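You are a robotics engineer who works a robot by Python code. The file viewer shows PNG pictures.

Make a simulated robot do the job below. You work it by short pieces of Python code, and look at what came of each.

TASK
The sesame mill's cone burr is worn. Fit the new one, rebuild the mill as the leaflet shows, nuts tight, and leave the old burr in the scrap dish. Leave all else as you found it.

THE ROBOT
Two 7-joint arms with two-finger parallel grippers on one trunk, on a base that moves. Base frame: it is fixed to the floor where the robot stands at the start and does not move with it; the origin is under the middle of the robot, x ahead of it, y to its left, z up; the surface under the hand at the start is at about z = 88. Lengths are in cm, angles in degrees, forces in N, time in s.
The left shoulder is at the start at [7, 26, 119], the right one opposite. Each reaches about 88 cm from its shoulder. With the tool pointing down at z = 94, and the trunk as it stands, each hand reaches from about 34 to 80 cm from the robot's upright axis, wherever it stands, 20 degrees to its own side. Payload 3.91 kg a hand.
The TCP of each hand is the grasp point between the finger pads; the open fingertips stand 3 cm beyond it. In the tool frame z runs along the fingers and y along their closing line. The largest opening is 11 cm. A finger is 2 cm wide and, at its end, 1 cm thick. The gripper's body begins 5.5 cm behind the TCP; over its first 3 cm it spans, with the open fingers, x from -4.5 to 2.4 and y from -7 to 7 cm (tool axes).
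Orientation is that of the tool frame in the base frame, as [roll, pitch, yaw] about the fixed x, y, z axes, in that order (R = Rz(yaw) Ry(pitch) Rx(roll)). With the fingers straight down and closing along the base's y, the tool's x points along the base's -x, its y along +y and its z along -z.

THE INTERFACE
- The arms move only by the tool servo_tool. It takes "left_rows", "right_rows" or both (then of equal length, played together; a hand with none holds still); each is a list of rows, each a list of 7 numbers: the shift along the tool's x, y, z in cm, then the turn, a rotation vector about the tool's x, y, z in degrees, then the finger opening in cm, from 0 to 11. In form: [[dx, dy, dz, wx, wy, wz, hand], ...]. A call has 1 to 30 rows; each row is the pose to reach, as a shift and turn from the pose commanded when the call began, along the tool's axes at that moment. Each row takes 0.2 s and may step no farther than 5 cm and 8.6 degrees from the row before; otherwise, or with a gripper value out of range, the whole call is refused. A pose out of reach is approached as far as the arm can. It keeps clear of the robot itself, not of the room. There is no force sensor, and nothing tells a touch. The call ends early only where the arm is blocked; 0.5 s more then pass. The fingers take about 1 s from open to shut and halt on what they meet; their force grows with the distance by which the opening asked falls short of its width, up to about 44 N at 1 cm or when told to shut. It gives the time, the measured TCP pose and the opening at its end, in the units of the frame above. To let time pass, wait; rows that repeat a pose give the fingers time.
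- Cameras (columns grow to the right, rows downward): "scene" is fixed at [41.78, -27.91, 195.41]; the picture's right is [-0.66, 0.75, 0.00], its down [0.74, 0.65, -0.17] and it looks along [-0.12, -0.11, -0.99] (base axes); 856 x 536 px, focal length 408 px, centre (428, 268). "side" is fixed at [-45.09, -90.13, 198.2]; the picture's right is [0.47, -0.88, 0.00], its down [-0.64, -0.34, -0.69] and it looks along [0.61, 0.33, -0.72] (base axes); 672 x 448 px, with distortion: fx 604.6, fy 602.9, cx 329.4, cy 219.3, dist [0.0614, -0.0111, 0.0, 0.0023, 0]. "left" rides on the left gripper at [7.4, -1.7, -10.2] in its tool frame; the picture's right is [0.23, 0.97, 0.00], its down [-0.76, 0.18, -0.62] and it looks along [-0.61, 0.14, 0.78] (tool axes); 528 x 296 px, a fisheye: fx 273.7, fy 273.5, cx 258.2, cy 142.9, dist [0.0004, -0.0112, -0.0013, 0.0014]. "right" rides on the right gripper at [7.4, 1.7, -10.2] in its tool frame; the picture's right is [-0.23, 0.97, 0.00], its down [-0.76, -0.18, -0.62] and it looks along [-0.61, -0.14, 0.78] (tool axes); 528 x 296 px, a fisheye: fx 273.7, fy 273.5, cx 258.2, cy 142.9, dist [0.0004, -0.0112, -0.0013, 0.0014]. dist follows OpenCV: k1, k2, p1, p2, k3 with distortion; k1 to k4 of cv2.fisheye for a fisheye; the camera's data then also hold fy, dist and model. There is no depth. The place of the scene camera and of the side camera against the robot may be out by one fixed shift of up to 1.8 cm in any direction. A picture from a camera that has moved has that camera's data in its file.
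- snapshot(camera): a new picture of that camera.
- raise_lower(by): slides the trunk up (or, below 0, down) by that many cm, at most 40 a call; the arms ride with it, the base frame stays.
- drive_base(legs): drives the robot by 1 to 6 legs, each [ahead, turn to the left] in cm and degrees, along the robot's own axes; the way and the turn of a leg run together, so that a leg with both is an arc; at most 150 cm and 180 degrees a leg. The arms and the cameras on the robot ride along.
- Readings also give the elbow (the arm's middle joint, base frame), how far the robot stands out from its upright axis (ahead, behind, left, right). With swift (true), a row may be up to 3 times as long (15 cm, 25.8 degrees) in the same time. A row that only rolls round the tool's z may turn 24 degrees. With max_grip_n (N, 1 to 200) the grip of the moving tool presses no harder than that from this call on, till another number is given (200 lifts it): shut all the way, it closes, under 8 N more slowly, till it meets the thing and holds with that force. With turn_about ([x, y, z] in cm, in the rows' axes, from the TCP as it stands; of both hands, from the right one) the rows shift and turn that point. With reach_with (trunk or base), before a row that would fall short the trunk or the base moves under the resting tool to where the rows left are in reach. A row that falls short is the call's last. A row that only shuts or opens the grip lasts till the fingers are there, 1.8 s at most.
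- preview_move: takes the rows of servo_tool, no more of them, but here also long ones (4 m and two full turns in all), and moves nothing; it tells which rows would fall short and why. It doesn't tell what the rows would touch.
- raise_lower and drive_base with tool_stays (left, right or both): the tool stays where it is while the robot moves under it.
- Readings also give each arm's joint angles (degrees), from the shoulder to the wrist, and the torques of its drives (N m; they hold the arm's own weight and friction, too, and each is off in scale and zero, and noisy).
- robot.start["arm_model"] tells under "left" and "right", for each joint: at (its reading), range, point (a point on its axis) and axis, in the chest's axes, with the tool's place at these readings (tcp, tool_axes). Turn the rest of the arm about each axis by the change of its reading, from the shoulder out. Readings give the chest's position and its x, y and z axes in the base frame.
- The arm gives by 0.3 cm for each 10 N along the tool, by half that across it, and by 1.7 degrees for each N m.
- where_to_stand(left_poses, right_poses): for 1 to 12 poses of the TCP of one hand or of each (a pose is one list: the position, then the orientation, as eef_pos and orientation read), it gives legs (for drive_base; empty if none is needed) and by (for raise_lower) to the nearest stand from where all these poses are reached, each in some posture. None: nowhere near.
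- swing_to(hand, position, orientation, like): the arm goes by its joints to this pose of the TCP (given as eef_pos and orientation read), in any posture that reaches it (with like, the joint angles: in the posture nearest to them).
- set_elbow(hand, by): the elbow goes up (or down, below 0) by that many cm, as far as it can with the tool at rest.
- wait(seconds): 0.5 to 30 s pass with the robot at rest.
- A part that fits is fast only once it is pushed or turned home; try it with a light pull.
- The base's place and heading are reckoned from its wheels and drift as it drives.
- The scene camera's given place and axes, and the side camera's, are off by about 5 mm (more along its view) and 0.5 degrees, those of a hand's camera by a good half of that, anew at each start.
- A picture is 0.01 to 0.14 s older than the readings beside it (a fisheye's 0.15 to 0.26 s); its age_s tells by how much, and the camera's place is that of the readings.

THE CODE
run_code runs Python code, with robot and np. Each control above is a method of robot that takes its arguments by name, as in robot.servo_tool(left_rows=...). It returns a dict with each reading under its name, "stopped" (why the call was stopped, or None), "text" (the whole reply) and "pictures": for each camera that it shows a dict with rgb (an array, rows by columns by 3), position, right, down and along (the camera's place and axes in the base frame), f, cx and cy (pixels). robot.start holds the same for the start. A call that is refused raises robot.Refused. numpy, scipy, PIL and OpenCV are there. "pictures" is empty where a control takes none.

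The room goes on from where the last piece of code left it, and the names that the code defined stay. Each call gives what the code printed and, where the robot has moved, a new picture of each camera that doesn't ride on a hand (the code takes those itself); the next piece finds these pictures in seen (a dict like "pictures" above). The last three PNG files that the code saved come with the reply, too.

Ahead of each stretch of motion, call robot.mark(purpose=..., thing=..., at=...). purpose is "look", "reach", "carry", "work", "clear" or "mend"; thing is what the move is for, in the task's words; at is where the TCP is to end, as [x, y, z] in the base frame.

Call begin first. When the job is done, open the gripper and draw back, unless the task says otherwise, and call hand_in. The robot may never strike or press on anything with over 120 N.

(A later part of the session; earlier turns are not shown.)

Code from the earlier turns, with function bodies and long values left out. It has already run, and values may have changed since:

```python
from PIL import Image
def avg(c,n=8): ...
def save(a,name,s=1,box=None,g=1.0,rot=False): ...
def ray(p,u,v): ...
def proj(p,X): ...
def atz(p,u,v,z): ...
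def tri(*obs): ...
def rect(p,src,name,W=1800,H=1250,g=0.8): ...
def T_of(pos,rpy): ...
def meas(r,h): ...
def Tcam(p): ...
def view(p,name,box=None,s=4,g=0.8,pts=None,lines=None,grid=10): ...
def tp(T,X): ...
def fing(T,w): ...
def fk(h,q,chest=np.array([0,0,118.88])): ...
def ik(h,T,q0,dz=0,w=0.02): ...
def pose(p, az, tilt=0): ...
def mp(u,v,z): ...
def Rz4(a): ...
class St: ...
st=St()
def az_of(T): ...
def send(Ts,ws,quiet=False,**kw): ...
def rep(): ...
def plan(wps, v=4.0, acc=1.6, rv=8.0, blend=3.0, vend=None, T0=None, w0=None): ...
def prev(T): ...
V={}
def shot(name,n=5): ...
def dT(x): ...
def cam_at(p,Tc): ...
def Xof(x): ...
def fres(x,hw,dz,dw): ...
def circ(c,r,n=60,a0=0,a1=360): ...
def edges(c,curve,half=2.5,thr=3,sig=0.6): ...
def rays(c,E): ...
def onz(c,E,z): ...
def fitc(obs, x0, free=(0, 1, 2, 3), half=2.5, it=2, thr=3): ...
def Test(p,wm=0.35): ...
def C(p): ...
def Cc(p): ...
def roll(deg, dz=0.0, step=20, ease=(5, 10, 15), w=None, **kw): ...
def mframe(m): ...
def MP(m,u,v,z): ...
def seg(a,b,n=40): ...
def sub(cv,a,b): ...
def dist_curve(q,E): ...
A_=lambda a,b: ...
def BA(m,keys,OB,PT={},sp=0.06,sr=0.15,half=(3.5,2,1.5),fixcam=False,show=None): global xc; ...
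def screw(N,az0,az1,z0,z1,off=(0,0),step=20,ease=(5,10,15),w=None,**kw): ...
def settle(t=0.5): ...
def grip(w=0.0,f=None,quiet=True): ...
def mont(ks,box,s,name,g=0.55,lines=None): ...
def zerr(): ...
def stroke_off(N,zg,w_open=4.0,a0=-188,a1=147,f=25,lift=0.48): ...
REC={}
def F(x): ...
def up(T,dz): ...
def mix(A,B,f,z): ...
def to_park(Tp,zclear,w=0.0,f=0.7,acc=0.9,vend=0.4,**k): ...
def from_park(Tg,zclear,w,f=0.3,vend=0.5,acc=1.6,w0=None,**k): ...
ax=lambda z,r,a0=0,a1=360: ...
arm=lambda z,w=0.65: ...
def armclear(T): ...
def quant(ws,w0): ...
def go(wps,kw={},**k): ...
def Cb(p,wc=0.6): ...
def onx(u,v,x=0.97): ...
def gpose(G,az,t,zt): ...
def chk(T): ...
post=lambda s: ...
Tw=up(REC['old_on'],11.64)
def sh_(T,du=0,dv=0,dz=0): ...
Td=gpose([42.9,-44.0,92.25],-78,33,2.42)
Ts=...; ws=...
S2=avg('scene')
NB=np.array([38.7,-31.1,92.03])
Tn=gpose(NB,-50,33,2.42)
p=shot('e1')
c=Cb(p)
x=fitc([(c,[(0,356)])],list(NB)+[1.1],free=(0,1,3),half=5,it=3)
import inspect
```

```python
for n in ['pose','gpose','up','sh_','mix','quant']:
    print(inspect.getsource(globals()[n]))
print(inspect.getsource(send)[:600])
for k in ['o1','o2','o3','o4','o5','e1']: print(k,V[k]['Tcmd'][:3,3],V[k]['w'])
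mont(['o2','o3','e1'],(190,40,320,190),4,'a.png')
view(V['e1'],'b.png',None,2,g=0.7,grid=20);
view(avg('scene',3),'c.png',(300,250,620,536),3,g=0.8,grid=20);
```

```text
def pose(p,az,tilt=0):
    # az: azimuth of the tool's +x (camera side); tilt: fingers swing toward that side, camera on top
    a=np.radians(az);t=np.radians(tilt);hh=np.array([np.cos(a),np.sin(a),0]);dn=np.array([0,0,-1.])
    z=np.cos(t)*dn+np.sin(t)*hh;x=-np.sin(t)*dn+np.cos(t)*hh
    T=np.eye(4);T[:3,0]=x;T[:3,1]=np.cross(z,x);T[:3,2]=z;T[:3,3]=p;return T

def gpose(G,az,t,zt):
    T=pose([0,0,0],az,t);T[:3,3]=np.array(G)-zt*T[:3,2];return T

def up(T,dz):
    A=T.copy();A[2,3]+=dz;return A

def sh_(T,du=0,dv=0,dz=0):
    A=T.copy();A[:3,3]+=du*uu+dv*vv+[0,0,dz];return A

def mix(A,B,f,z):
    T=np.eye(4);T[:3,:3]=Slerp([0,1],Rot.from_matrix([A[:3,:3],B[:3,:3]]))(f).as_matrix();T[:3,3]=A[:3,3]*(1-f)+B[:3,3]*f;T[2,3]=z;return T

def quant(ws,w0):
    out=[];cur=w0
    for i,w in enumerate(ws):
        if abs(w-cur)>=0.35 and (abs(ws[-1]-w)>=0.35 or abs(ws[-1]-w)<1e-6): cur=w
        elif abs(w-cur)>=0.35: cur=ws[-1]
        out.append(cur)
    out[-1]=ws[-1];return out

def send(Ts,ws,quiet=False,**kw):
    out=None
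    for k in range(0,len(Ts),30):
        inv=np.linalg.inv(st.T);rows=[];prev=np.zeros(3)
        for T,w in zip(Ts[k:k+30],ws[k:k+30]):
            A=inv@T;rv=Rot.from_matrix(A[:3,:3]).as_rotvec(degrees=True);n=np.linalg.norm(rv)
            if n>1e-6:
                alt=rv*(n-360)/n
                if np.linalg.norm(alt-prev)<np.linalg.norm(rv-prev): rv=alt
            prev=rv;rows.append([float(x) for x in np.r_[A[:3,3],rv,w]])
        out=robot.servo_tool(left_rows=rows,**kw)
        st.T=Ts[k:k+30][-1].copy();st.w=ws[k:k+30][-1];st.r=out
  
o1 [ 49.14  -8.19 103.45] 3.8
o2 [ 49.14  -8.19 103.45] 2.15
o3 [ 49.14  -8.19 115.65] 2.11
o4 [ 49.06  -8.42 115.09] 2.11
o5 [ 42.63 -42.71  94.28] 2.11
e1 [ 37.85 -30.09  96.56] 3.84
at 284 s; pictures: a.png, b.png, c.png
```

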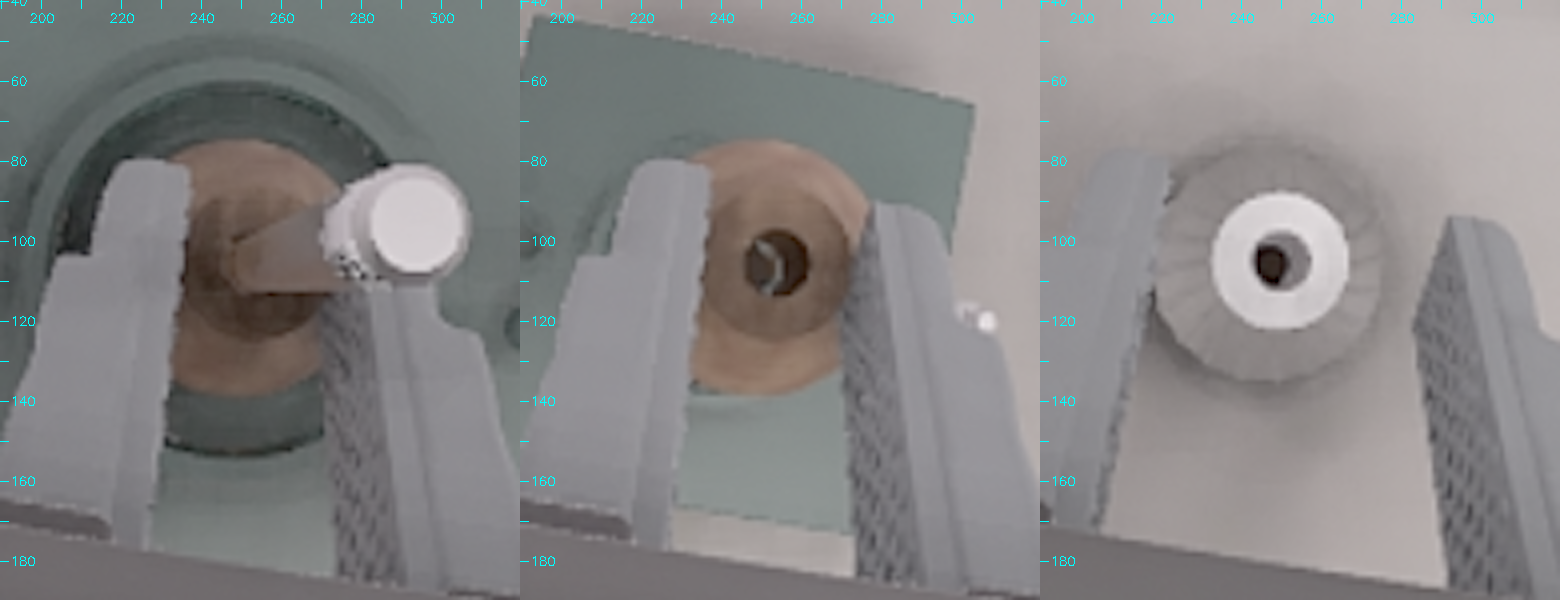

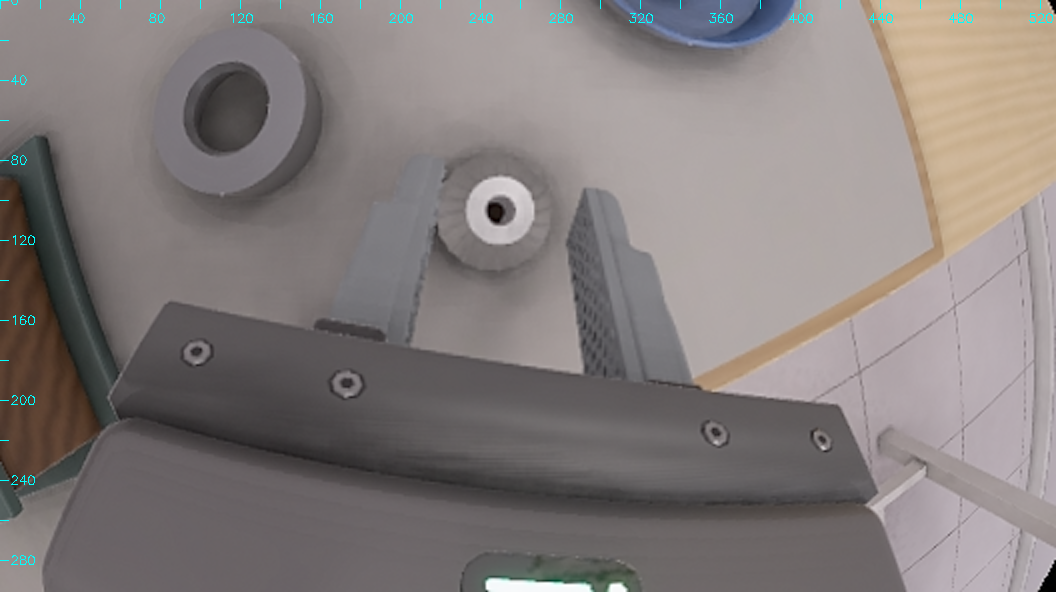

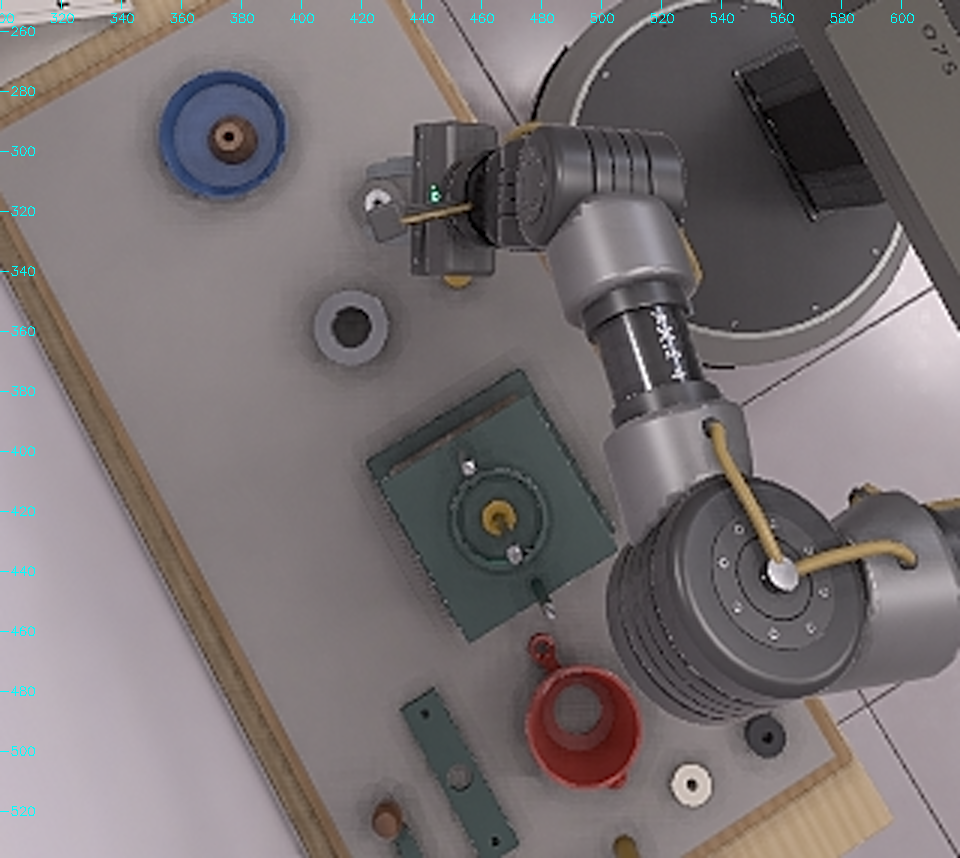

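```python
Tn=gpose([38.72,-31.16,92.06],-50,33,2.42)
robot.mark(purpose='reach',thing='new cone burr',at=[float(x) for x in Tn[:3,3]])
go([(Tn,3.8)],acc=0.8,vend=0.3)
shot('e2')
mont(['o1','e2'],(190,40,320,190),5,'a.png')
```

```text
t 285.2 cmd [ 37.87 -30.15  94.09] az -50.0 err [-0.09  0.1  -0.21] rot [ 0.2  0.1 -0. ] w 3.84 q [106.2, -16.6, -110.9, 102.1, -62.5, -23.0, 1.0] tq [17.15, 3.26, 6.65, -2.84, 0.14, -0.61, -0.17]
e2 camTCP-cmd [-0.23  0.11 -0.15] rot [ 0.16  0.03 -0.07]
at 285 s; pictures: scene, side, a.png
```

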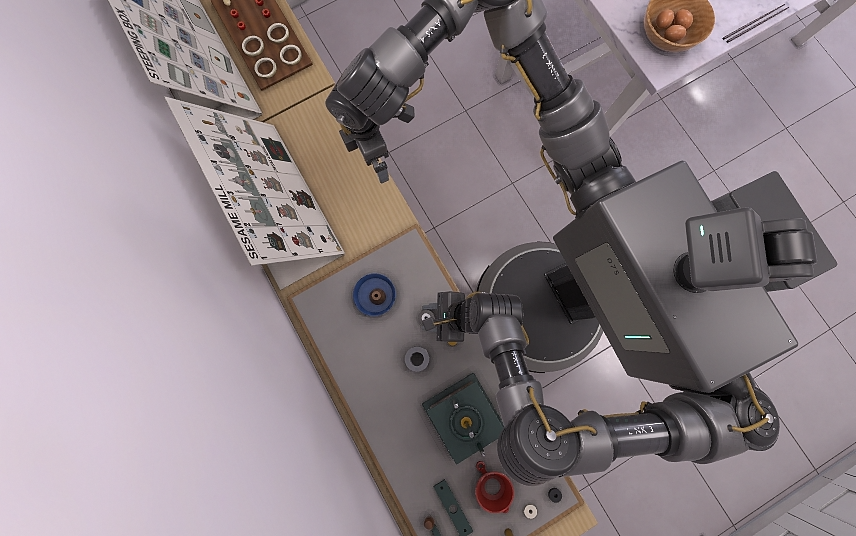

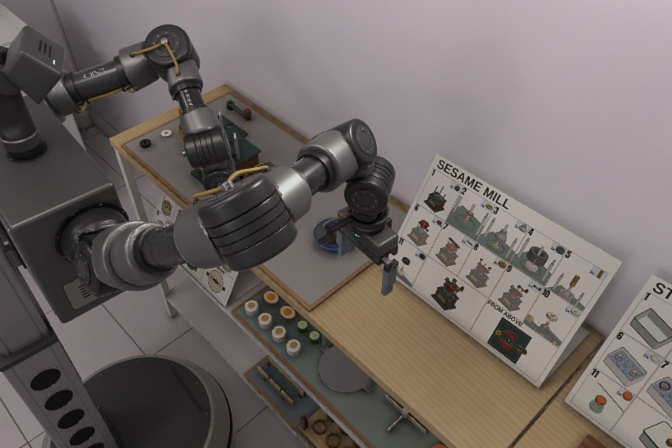

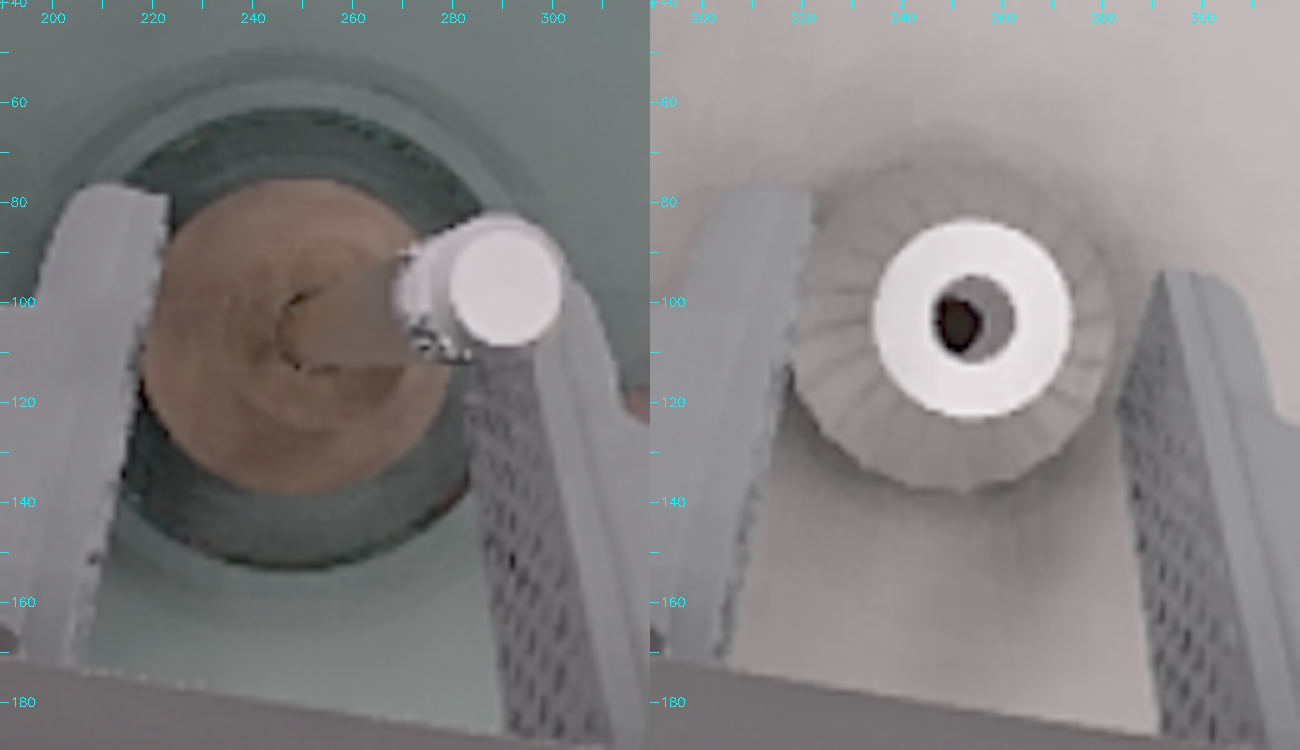

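```python
grip(0,30,quiet=False)
shot('e3')
mont(['o3','e3'],(210,60,300,150),8,'a.png')
for k in ['o3','e3']:
    c=Cc(V[k]);T=V[k]['Tcmd'];G=T[:3,3]+2.42*T[:3,2]
    x,n,res=fitc([(c,[(0,360)])],[G[0],G[1],G[2],0.47],free=(0,1,3),half=3.0)
    print(k,'bore',x-np.r_[G,0],n,res,proj(c,[x[:3]]))
```

```text
t 286.4 cmd [ 37.87 -30.15  94.09] az -50.0 err [-0.1   0.05 -0.2 ] rot [0.25 0.   0.08] w 2.09 q [106.3, -16.8, -110.9, 101.9, -62.6, -22.9, 1.0] tq [16.94, 3.73, 6.91, -3.02, 0.27, -0.55, -0.19]
e3 camTCP-cmd [-0.18 -0.02 -0.08] rot [ 0.18 -0.01 -0.05]
o3 bore [0.03 0.01 0.   0.46] 87 0.007 [[253.72 105.31]]
e3 bore [ 0.07 -0.09  0.    0.47] 90 0.005 [[254.4  103.72]]
at 286 s; pictures: scene, side, a.png
```

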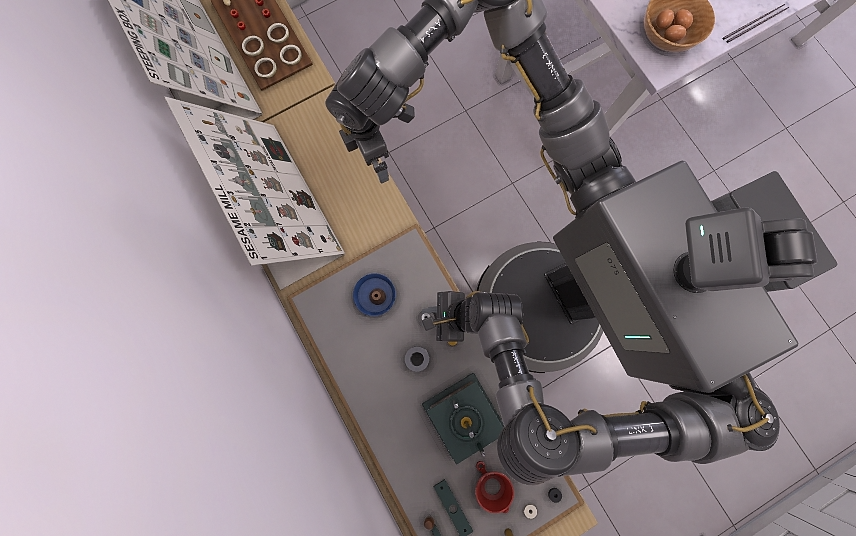

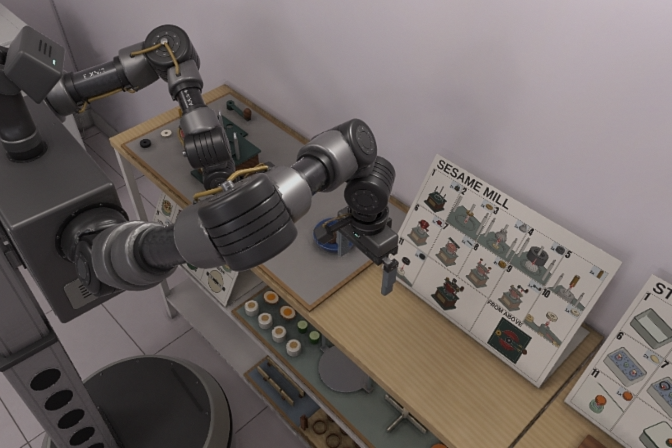

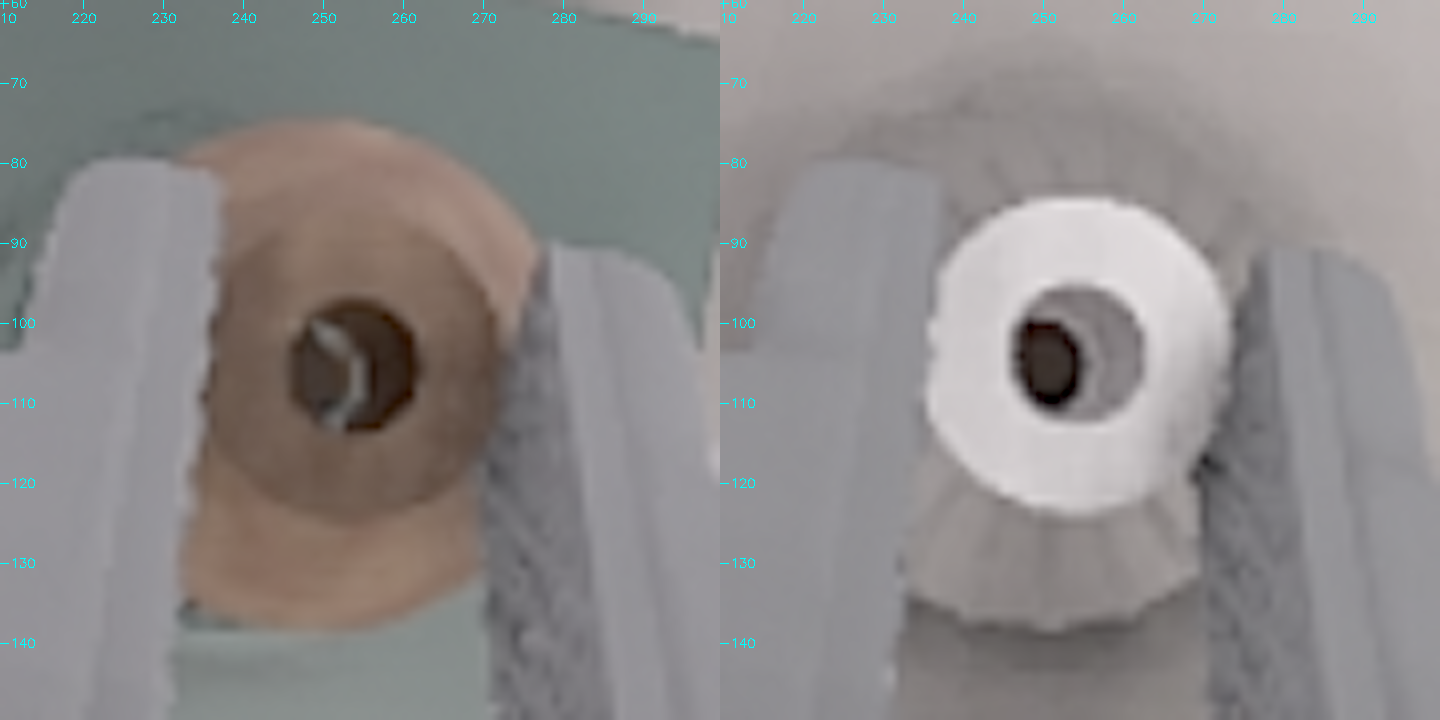

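```python
Tc=sh_(REC['old_on'],-0.09,0.02,0);REC['cone_on']=Tc
robot.mark(purpose='carry',thing='new cone burr',at=[float(x) for x in Tc[:3,3]])
from_park(up(Tc,12.2),117.5,0,f=0.35,vend=0.25,acc=1.0)
shot('e4')
mont(['o3','e4'],(210,60,310,150),7,'a.png')
mont(['o3','e4'],(120,10,400,200),2.8,'b.png')
```

```text
t 290.8 cmd [ 49.06  -8.15 115.65] az -18.0 err [ 0.03 -0.07 -0.07] rot [ 0.28 -0.2   0.34] w 2.09 q [139.7, 13.1, -109.5, 125.4, -70.5, 5.6, 23.6] tq [15.19, 2.52, 5.22, -5.24, -0.38, -0.82, -0.11]
e4 camTCP-cmd [-0.12 -0.06 -0.04] rot [ 0.22 -0.2   0.33]
at 291 s; pictures: scene, side, a.png, b.png
```

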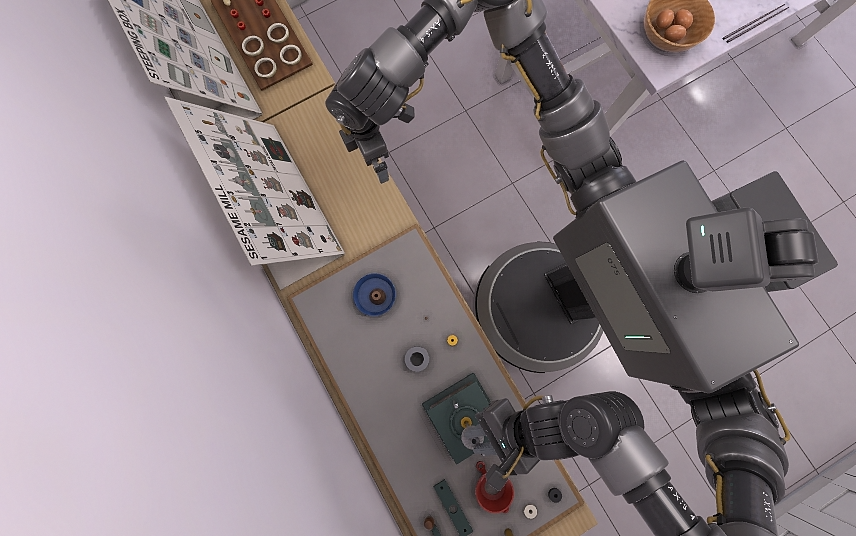

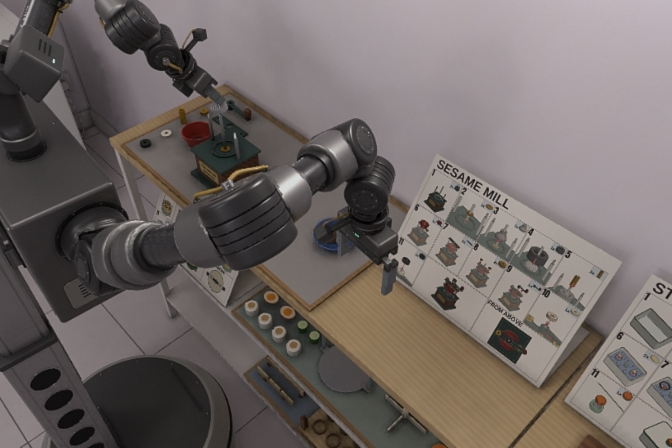

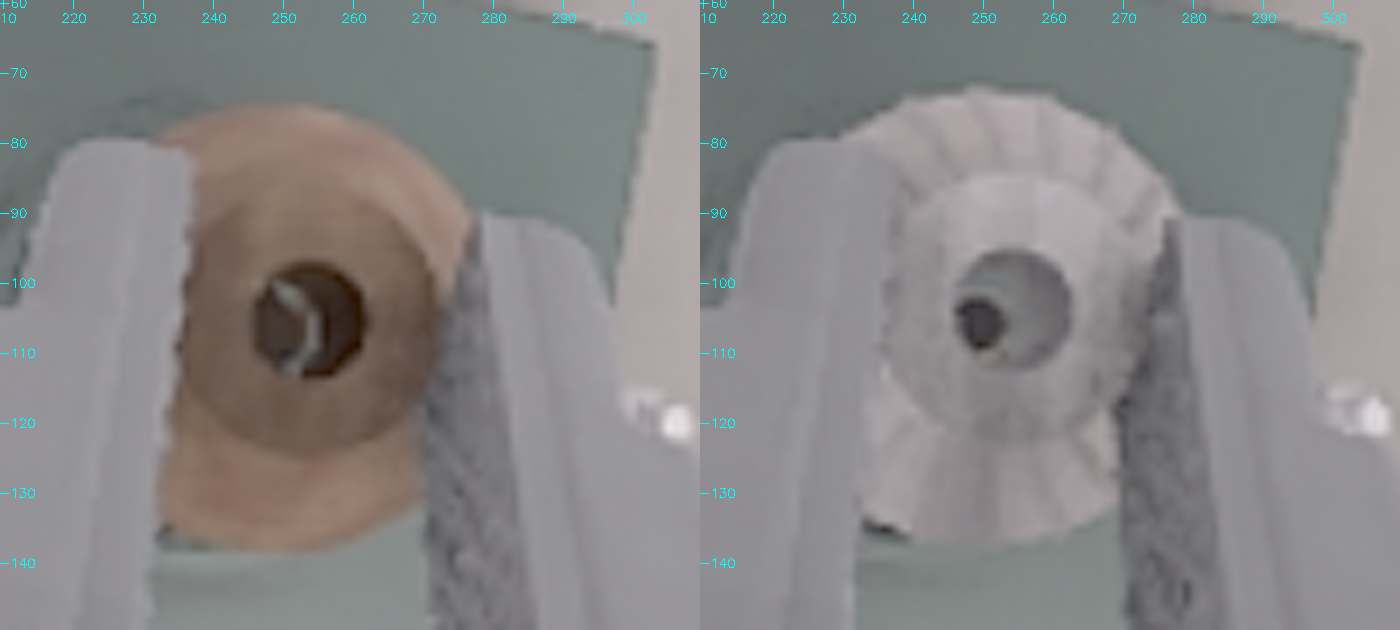

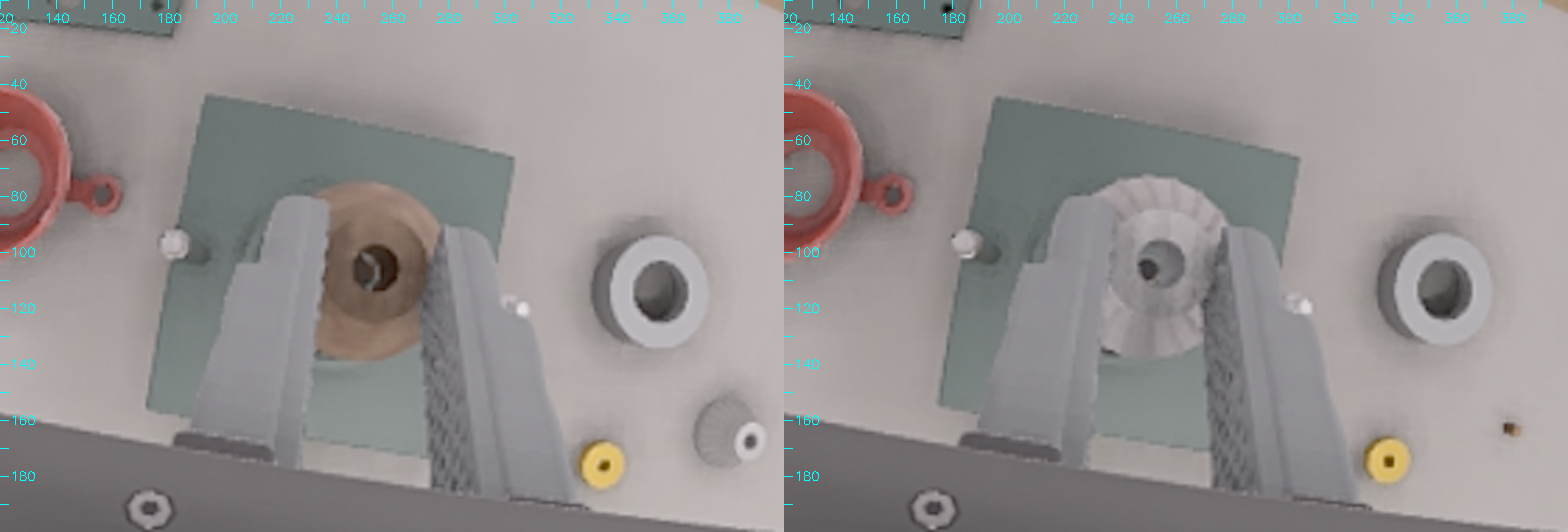

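```python
p=shot('e4',12)
c=Cc(p);T=p['Tcmd'];G=T[:3,3]+2.42*T[:3,2]
x,n,res=fitc([(c,[(0,360)])],[G[0]+0.1,G[1],G[2],0.47],free=(0,1,3),half=3.0)
print(x,x-np.r_[G,0],n,res,proj(c,[x[:3]]))
L=[circ(x[:3],x[3]),circ(x[:3]-[0,0,3.2],x[3]),circ([x[0],x[1],109.85],0.3)]
a=view(c,None,(238,88,270,120),20,g=0.8,grid=5);b=view(c,None,(238,88,270,120),20,g=0.8,lines=L,grid=5)
Image.fromarray(np.hstack([a,b])).save('a.png')
a=view(c,None,(365,148,395,178),20,g=0.8,grid=5)
s=avg('scene',10);b=view(s,None,(411,303,441,333),20,g=0.8,grid=5)
Image.fromarray(np.hstack([a,b])).save('b.png')
d=avg('side',8);view(d,'c.png',(185,85,275,175),10,g=0.6);
```

```text
e4 camTCP-cmd [-0.12 -0.06 -0.04] rot [ 0.22 -0.2   0.33]
[ 50.42  -8.6  113.62   0.47] [ 0.11 -0.04  0.    0.47] 87 0.009 [[254.44 103.72]]
at 291 s; pictures: a.png, b.png, c.png
```

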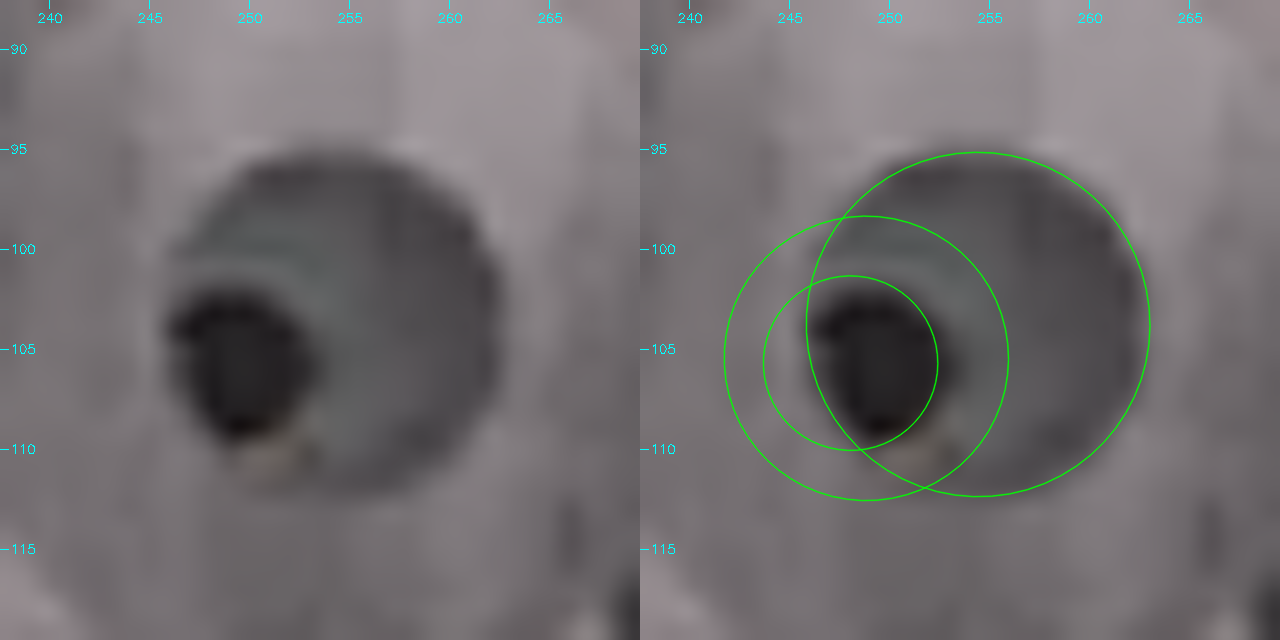

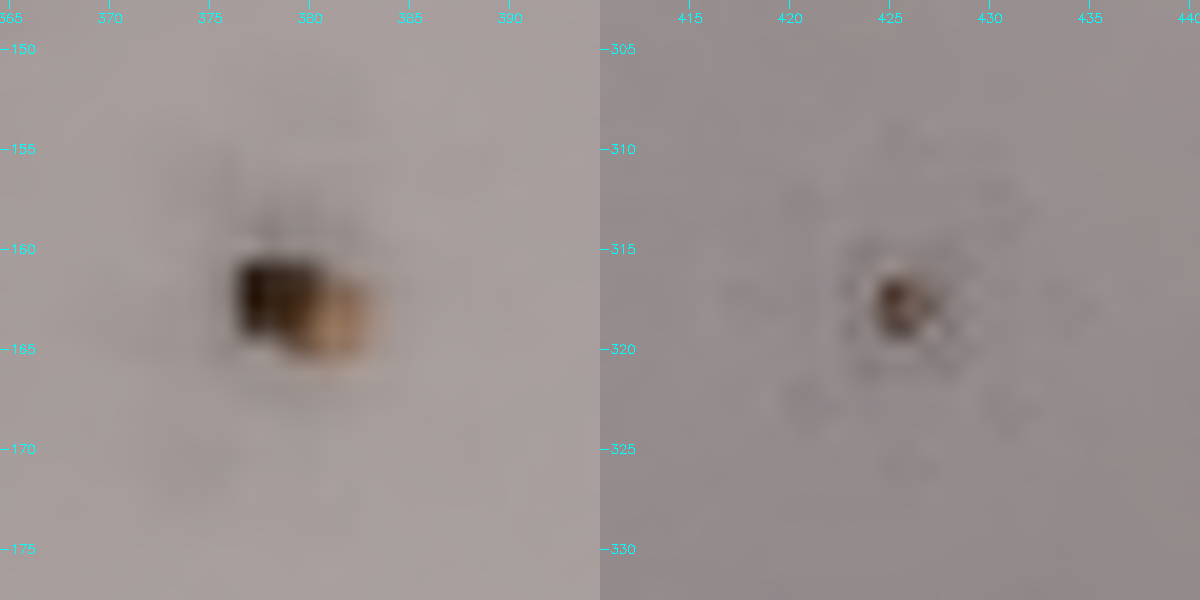

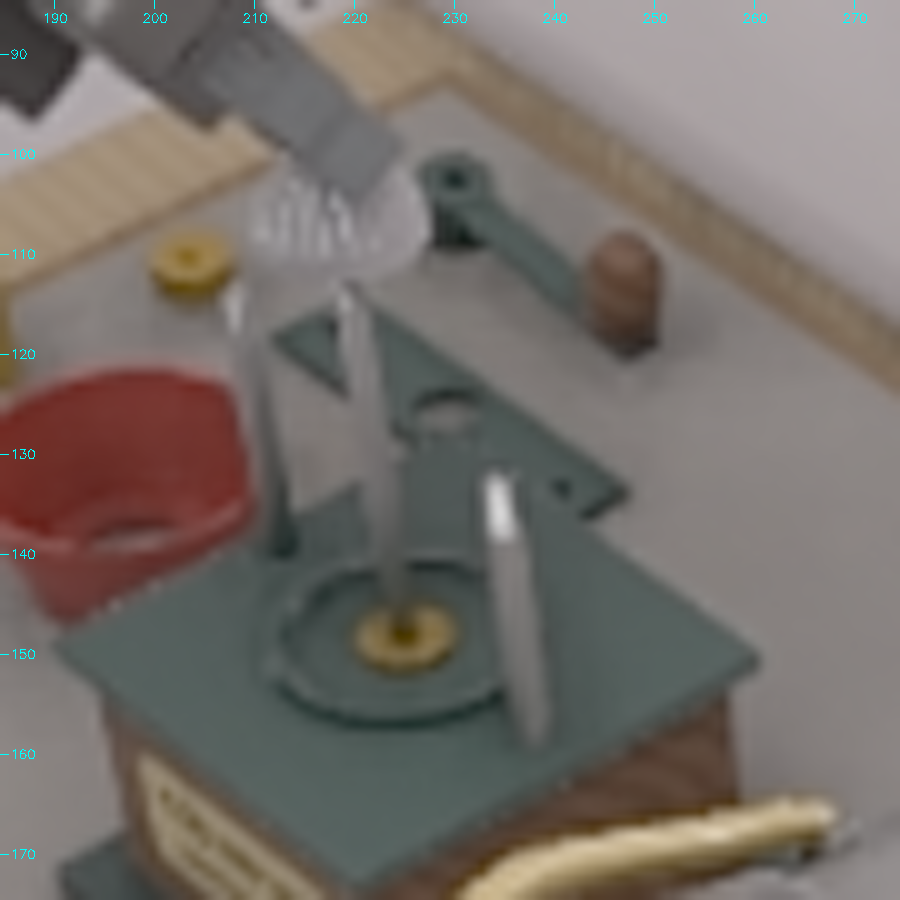

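```python
go([(up(Tc,10.9),0)],v=0.45,acc=0.3,vend=0.15)
print('zerr',zerr())
shot('e5')
mont(['e4','e5'],(220,65,290,145),9,'a.png')
```

```text
t 292.3 cmd [ 49.06  -8.15 114.35] az -18.0 err [-0.09 -0.17 -0.08] rot [ 0.28 -0.2   0.34] w 2.09 q [138.2, 12.6, -110.0, 126.4, -70.4, 3.6, 25.0] tq [15.15, 1.38, 5.07, -5.56, -0.45, -0.79, -0.18]
zerr -0.002363801960626688
e5 camTCP-cmd [-0.15 -0.02 -0.03] rot [ 0.33 -0.09  0.27]
at 292 s; pictures: scene, side, a.png
```

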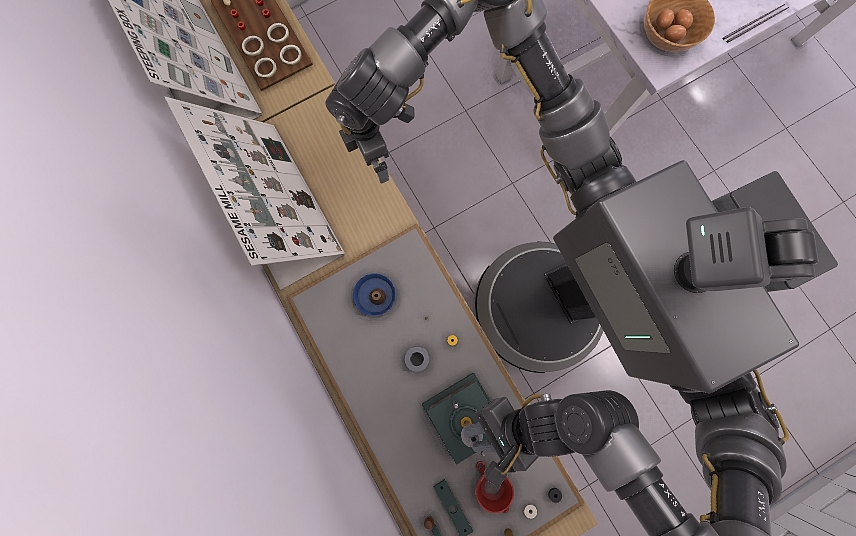

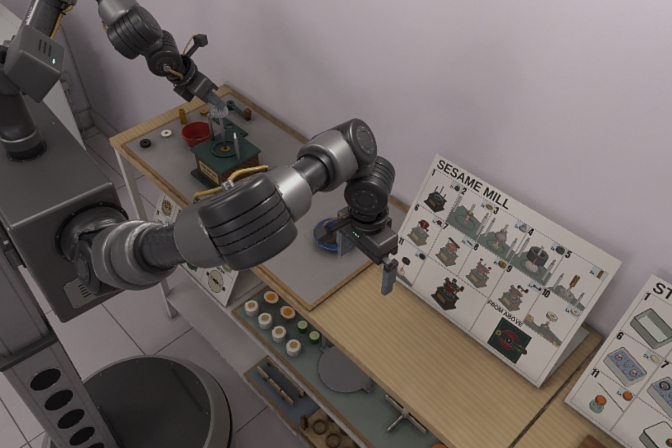

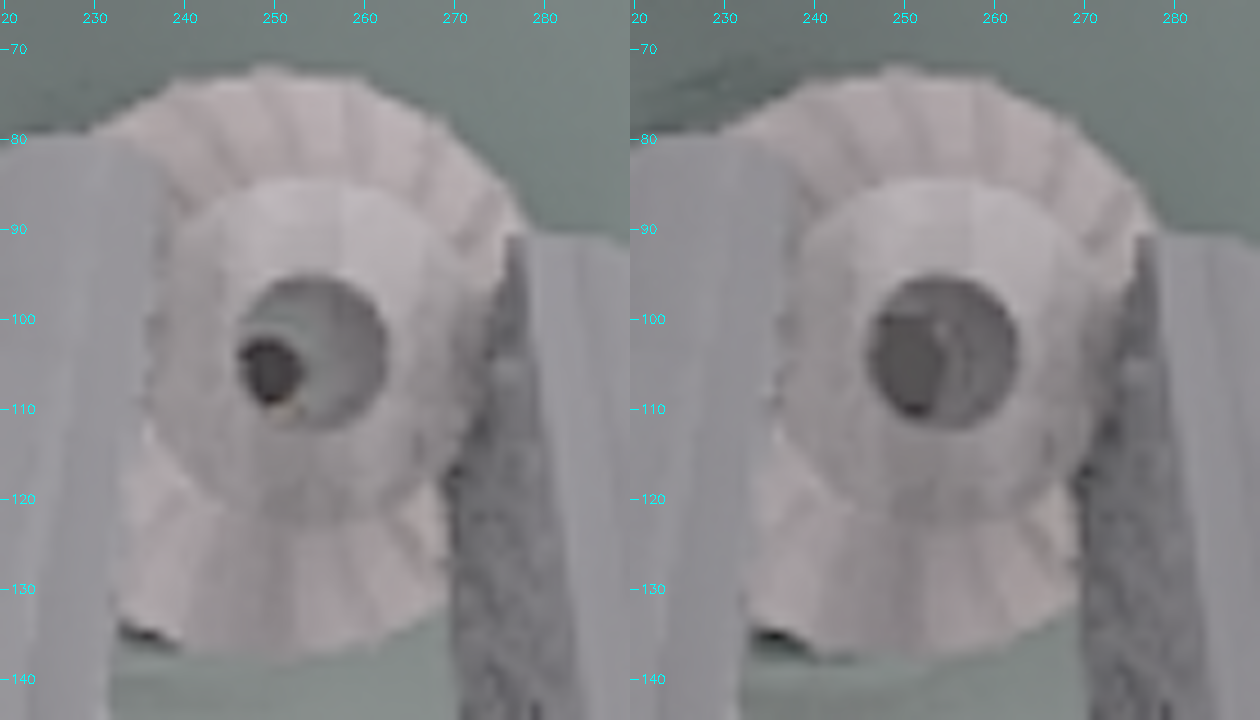

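```python
go([(up(Tc,-0.08),0)],v=1.4,acc=0.5,vend=0.12)
print('zerr',zerr())
shot('e6')
mont(['o2','e6'],(190,40,320,190),5,'a.png')
d=avg('side',8);view(d,'c.png',(185,85,275,175),10,g=0.6);
```

```text
t 295.7 cmd [ 49.06  -8.15 103.37] az -18.0 err [-0.09 -0.04 -0.04] rot [-0.06  0.3   0.25] w 2.08 q [125.8, 7.0, -117.8, 131.0, -69.1, -14.2, 34.3] tq [17.05, 2.12, 4.82, -2.96, -0.81, -0.46, -0.12]
zerr 0.03128092499026991
e6 camTCP-cmd [-0.16  0.01  0.  ] rot [-0.03  0.13  0.17]
at 296 s; pictures: scene, side, a.png, c.png
```

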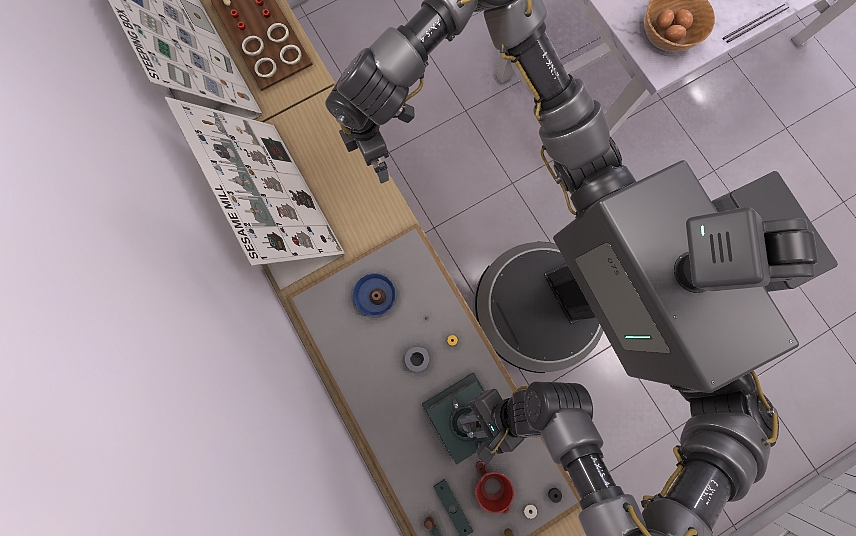

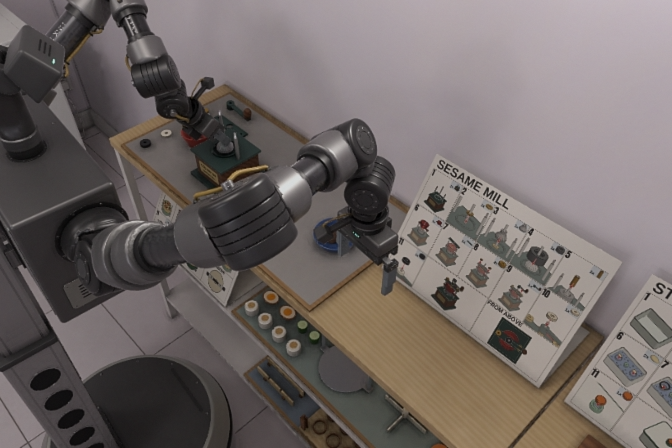

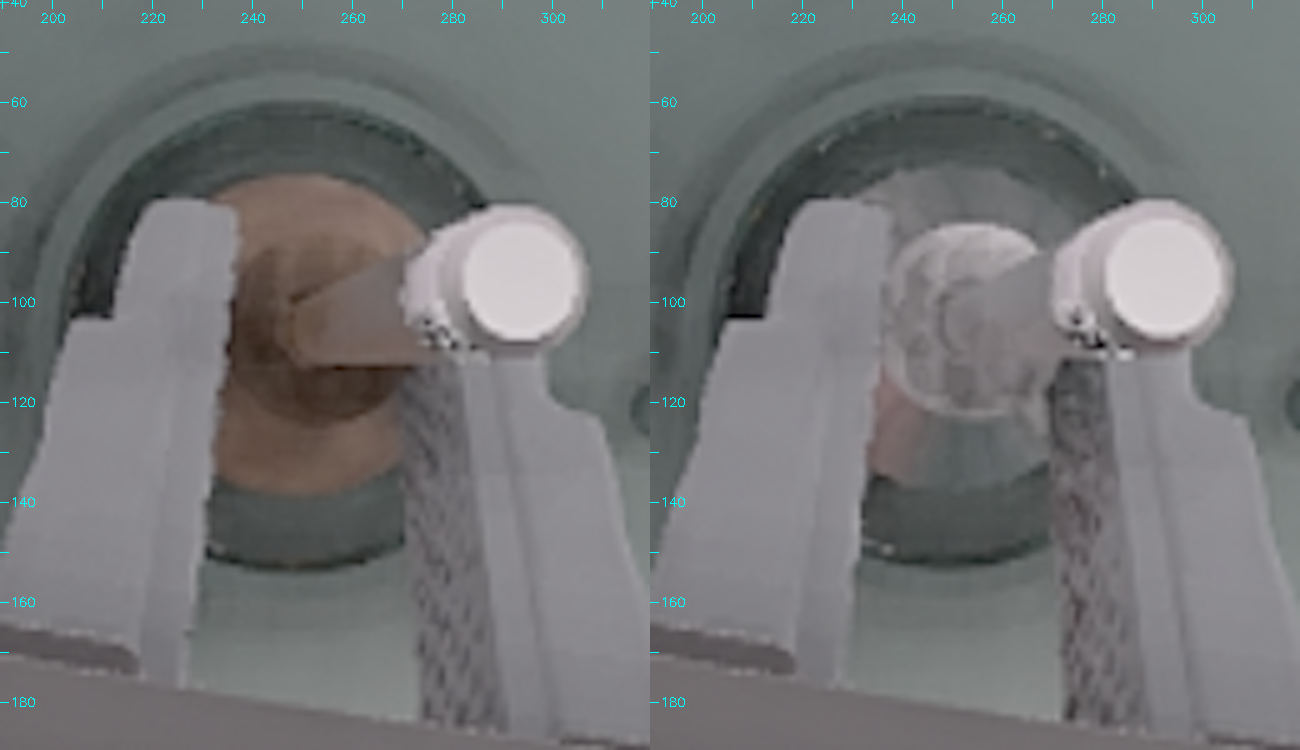

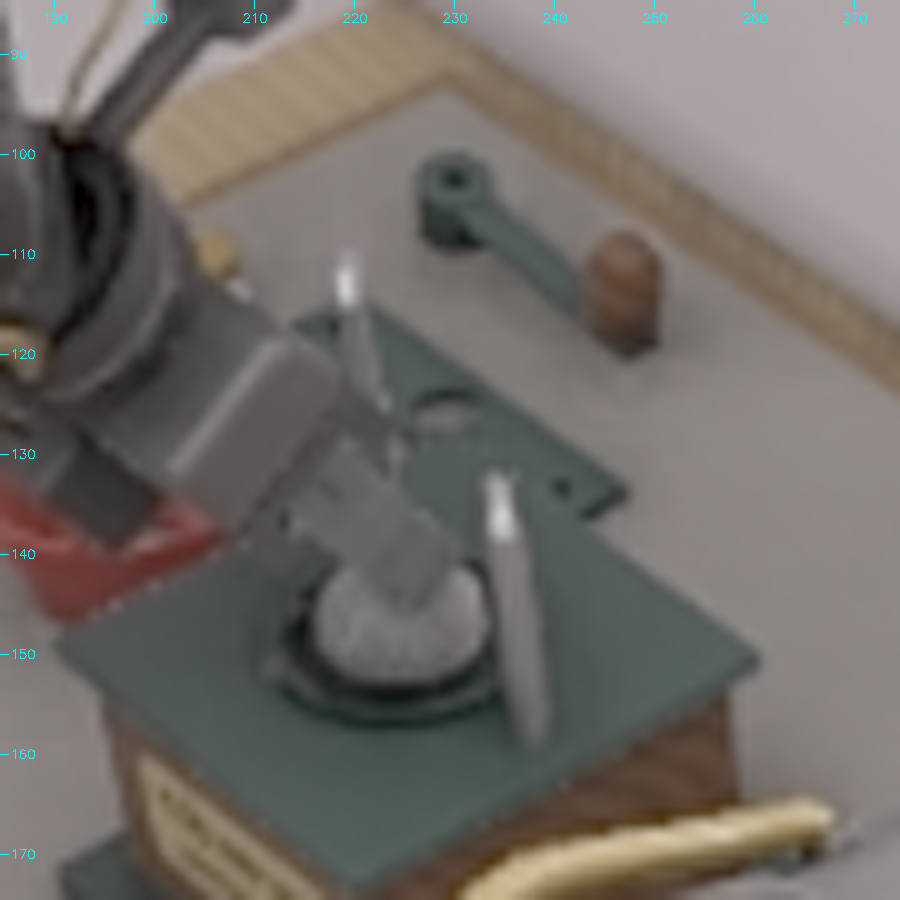

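```python
T0=st.T.copy()
robot.mark(purpose='clear',thing='new cone burr',at=[float(x) for x in sh_(T0,-4,0,9.5)[:3,3]])
grip(3.8)
shot('e7')
Tp=REC['ring_park']
robot.mark(purpose='reach',thing='ring burr',at=[float(x) for x in Tp[:3,3]])
go([(sh_(T0,-4,0,9.5),3.8),(sh_(Tp,-2,0,17),6.9),(up(Tp,5),6.9),(Tp,6.9)],blend=3,acc=1.2,vend=0.3)
shot('i5')
for k in ['i1','i2','i3','i4']: print(k,V[k]['Tcmd'][:3,3],V[k]['w'])
mont(['i3','i4','i5'],(160,20,350,200),2.8,'a.png')
d=avg('side',8);view(d,'c.png',(185,85,275,175),10,g=0.6);
```

```text
e7 camTCP-cmd [-0.06  0.08 -0.03] rot [0.1  0.19 0.02]
t 300.6 cmd [ 46.61 -25.77  92.52] az -18.0 err [ 0.   -0.08 -0.12] rot [ 0.06 -0.1  -0.08] w 6.91 q [107.4, -18.6, -120.6, 94.3, -68.9, -17.2, 28.1] tq [18.38, 3.39, 5.59, -2.58, -0.49, -0.62, -0.12]
i5 camTCP-cmd [-0.15  0.1   0.01] rot [ 0.21 -0.2  -0.18]
i1 [ 49.13  -8.19 106.05] 6.94
i2 [ 49.19  -8.21 101.58] 6.0
i3 [ 46.61 -25.77  92.55] 5.99
i4 [ 46.61 -25.77  92.3 ] 5.99
at 301 s; pictures: scene, side, a.png, c.png
```

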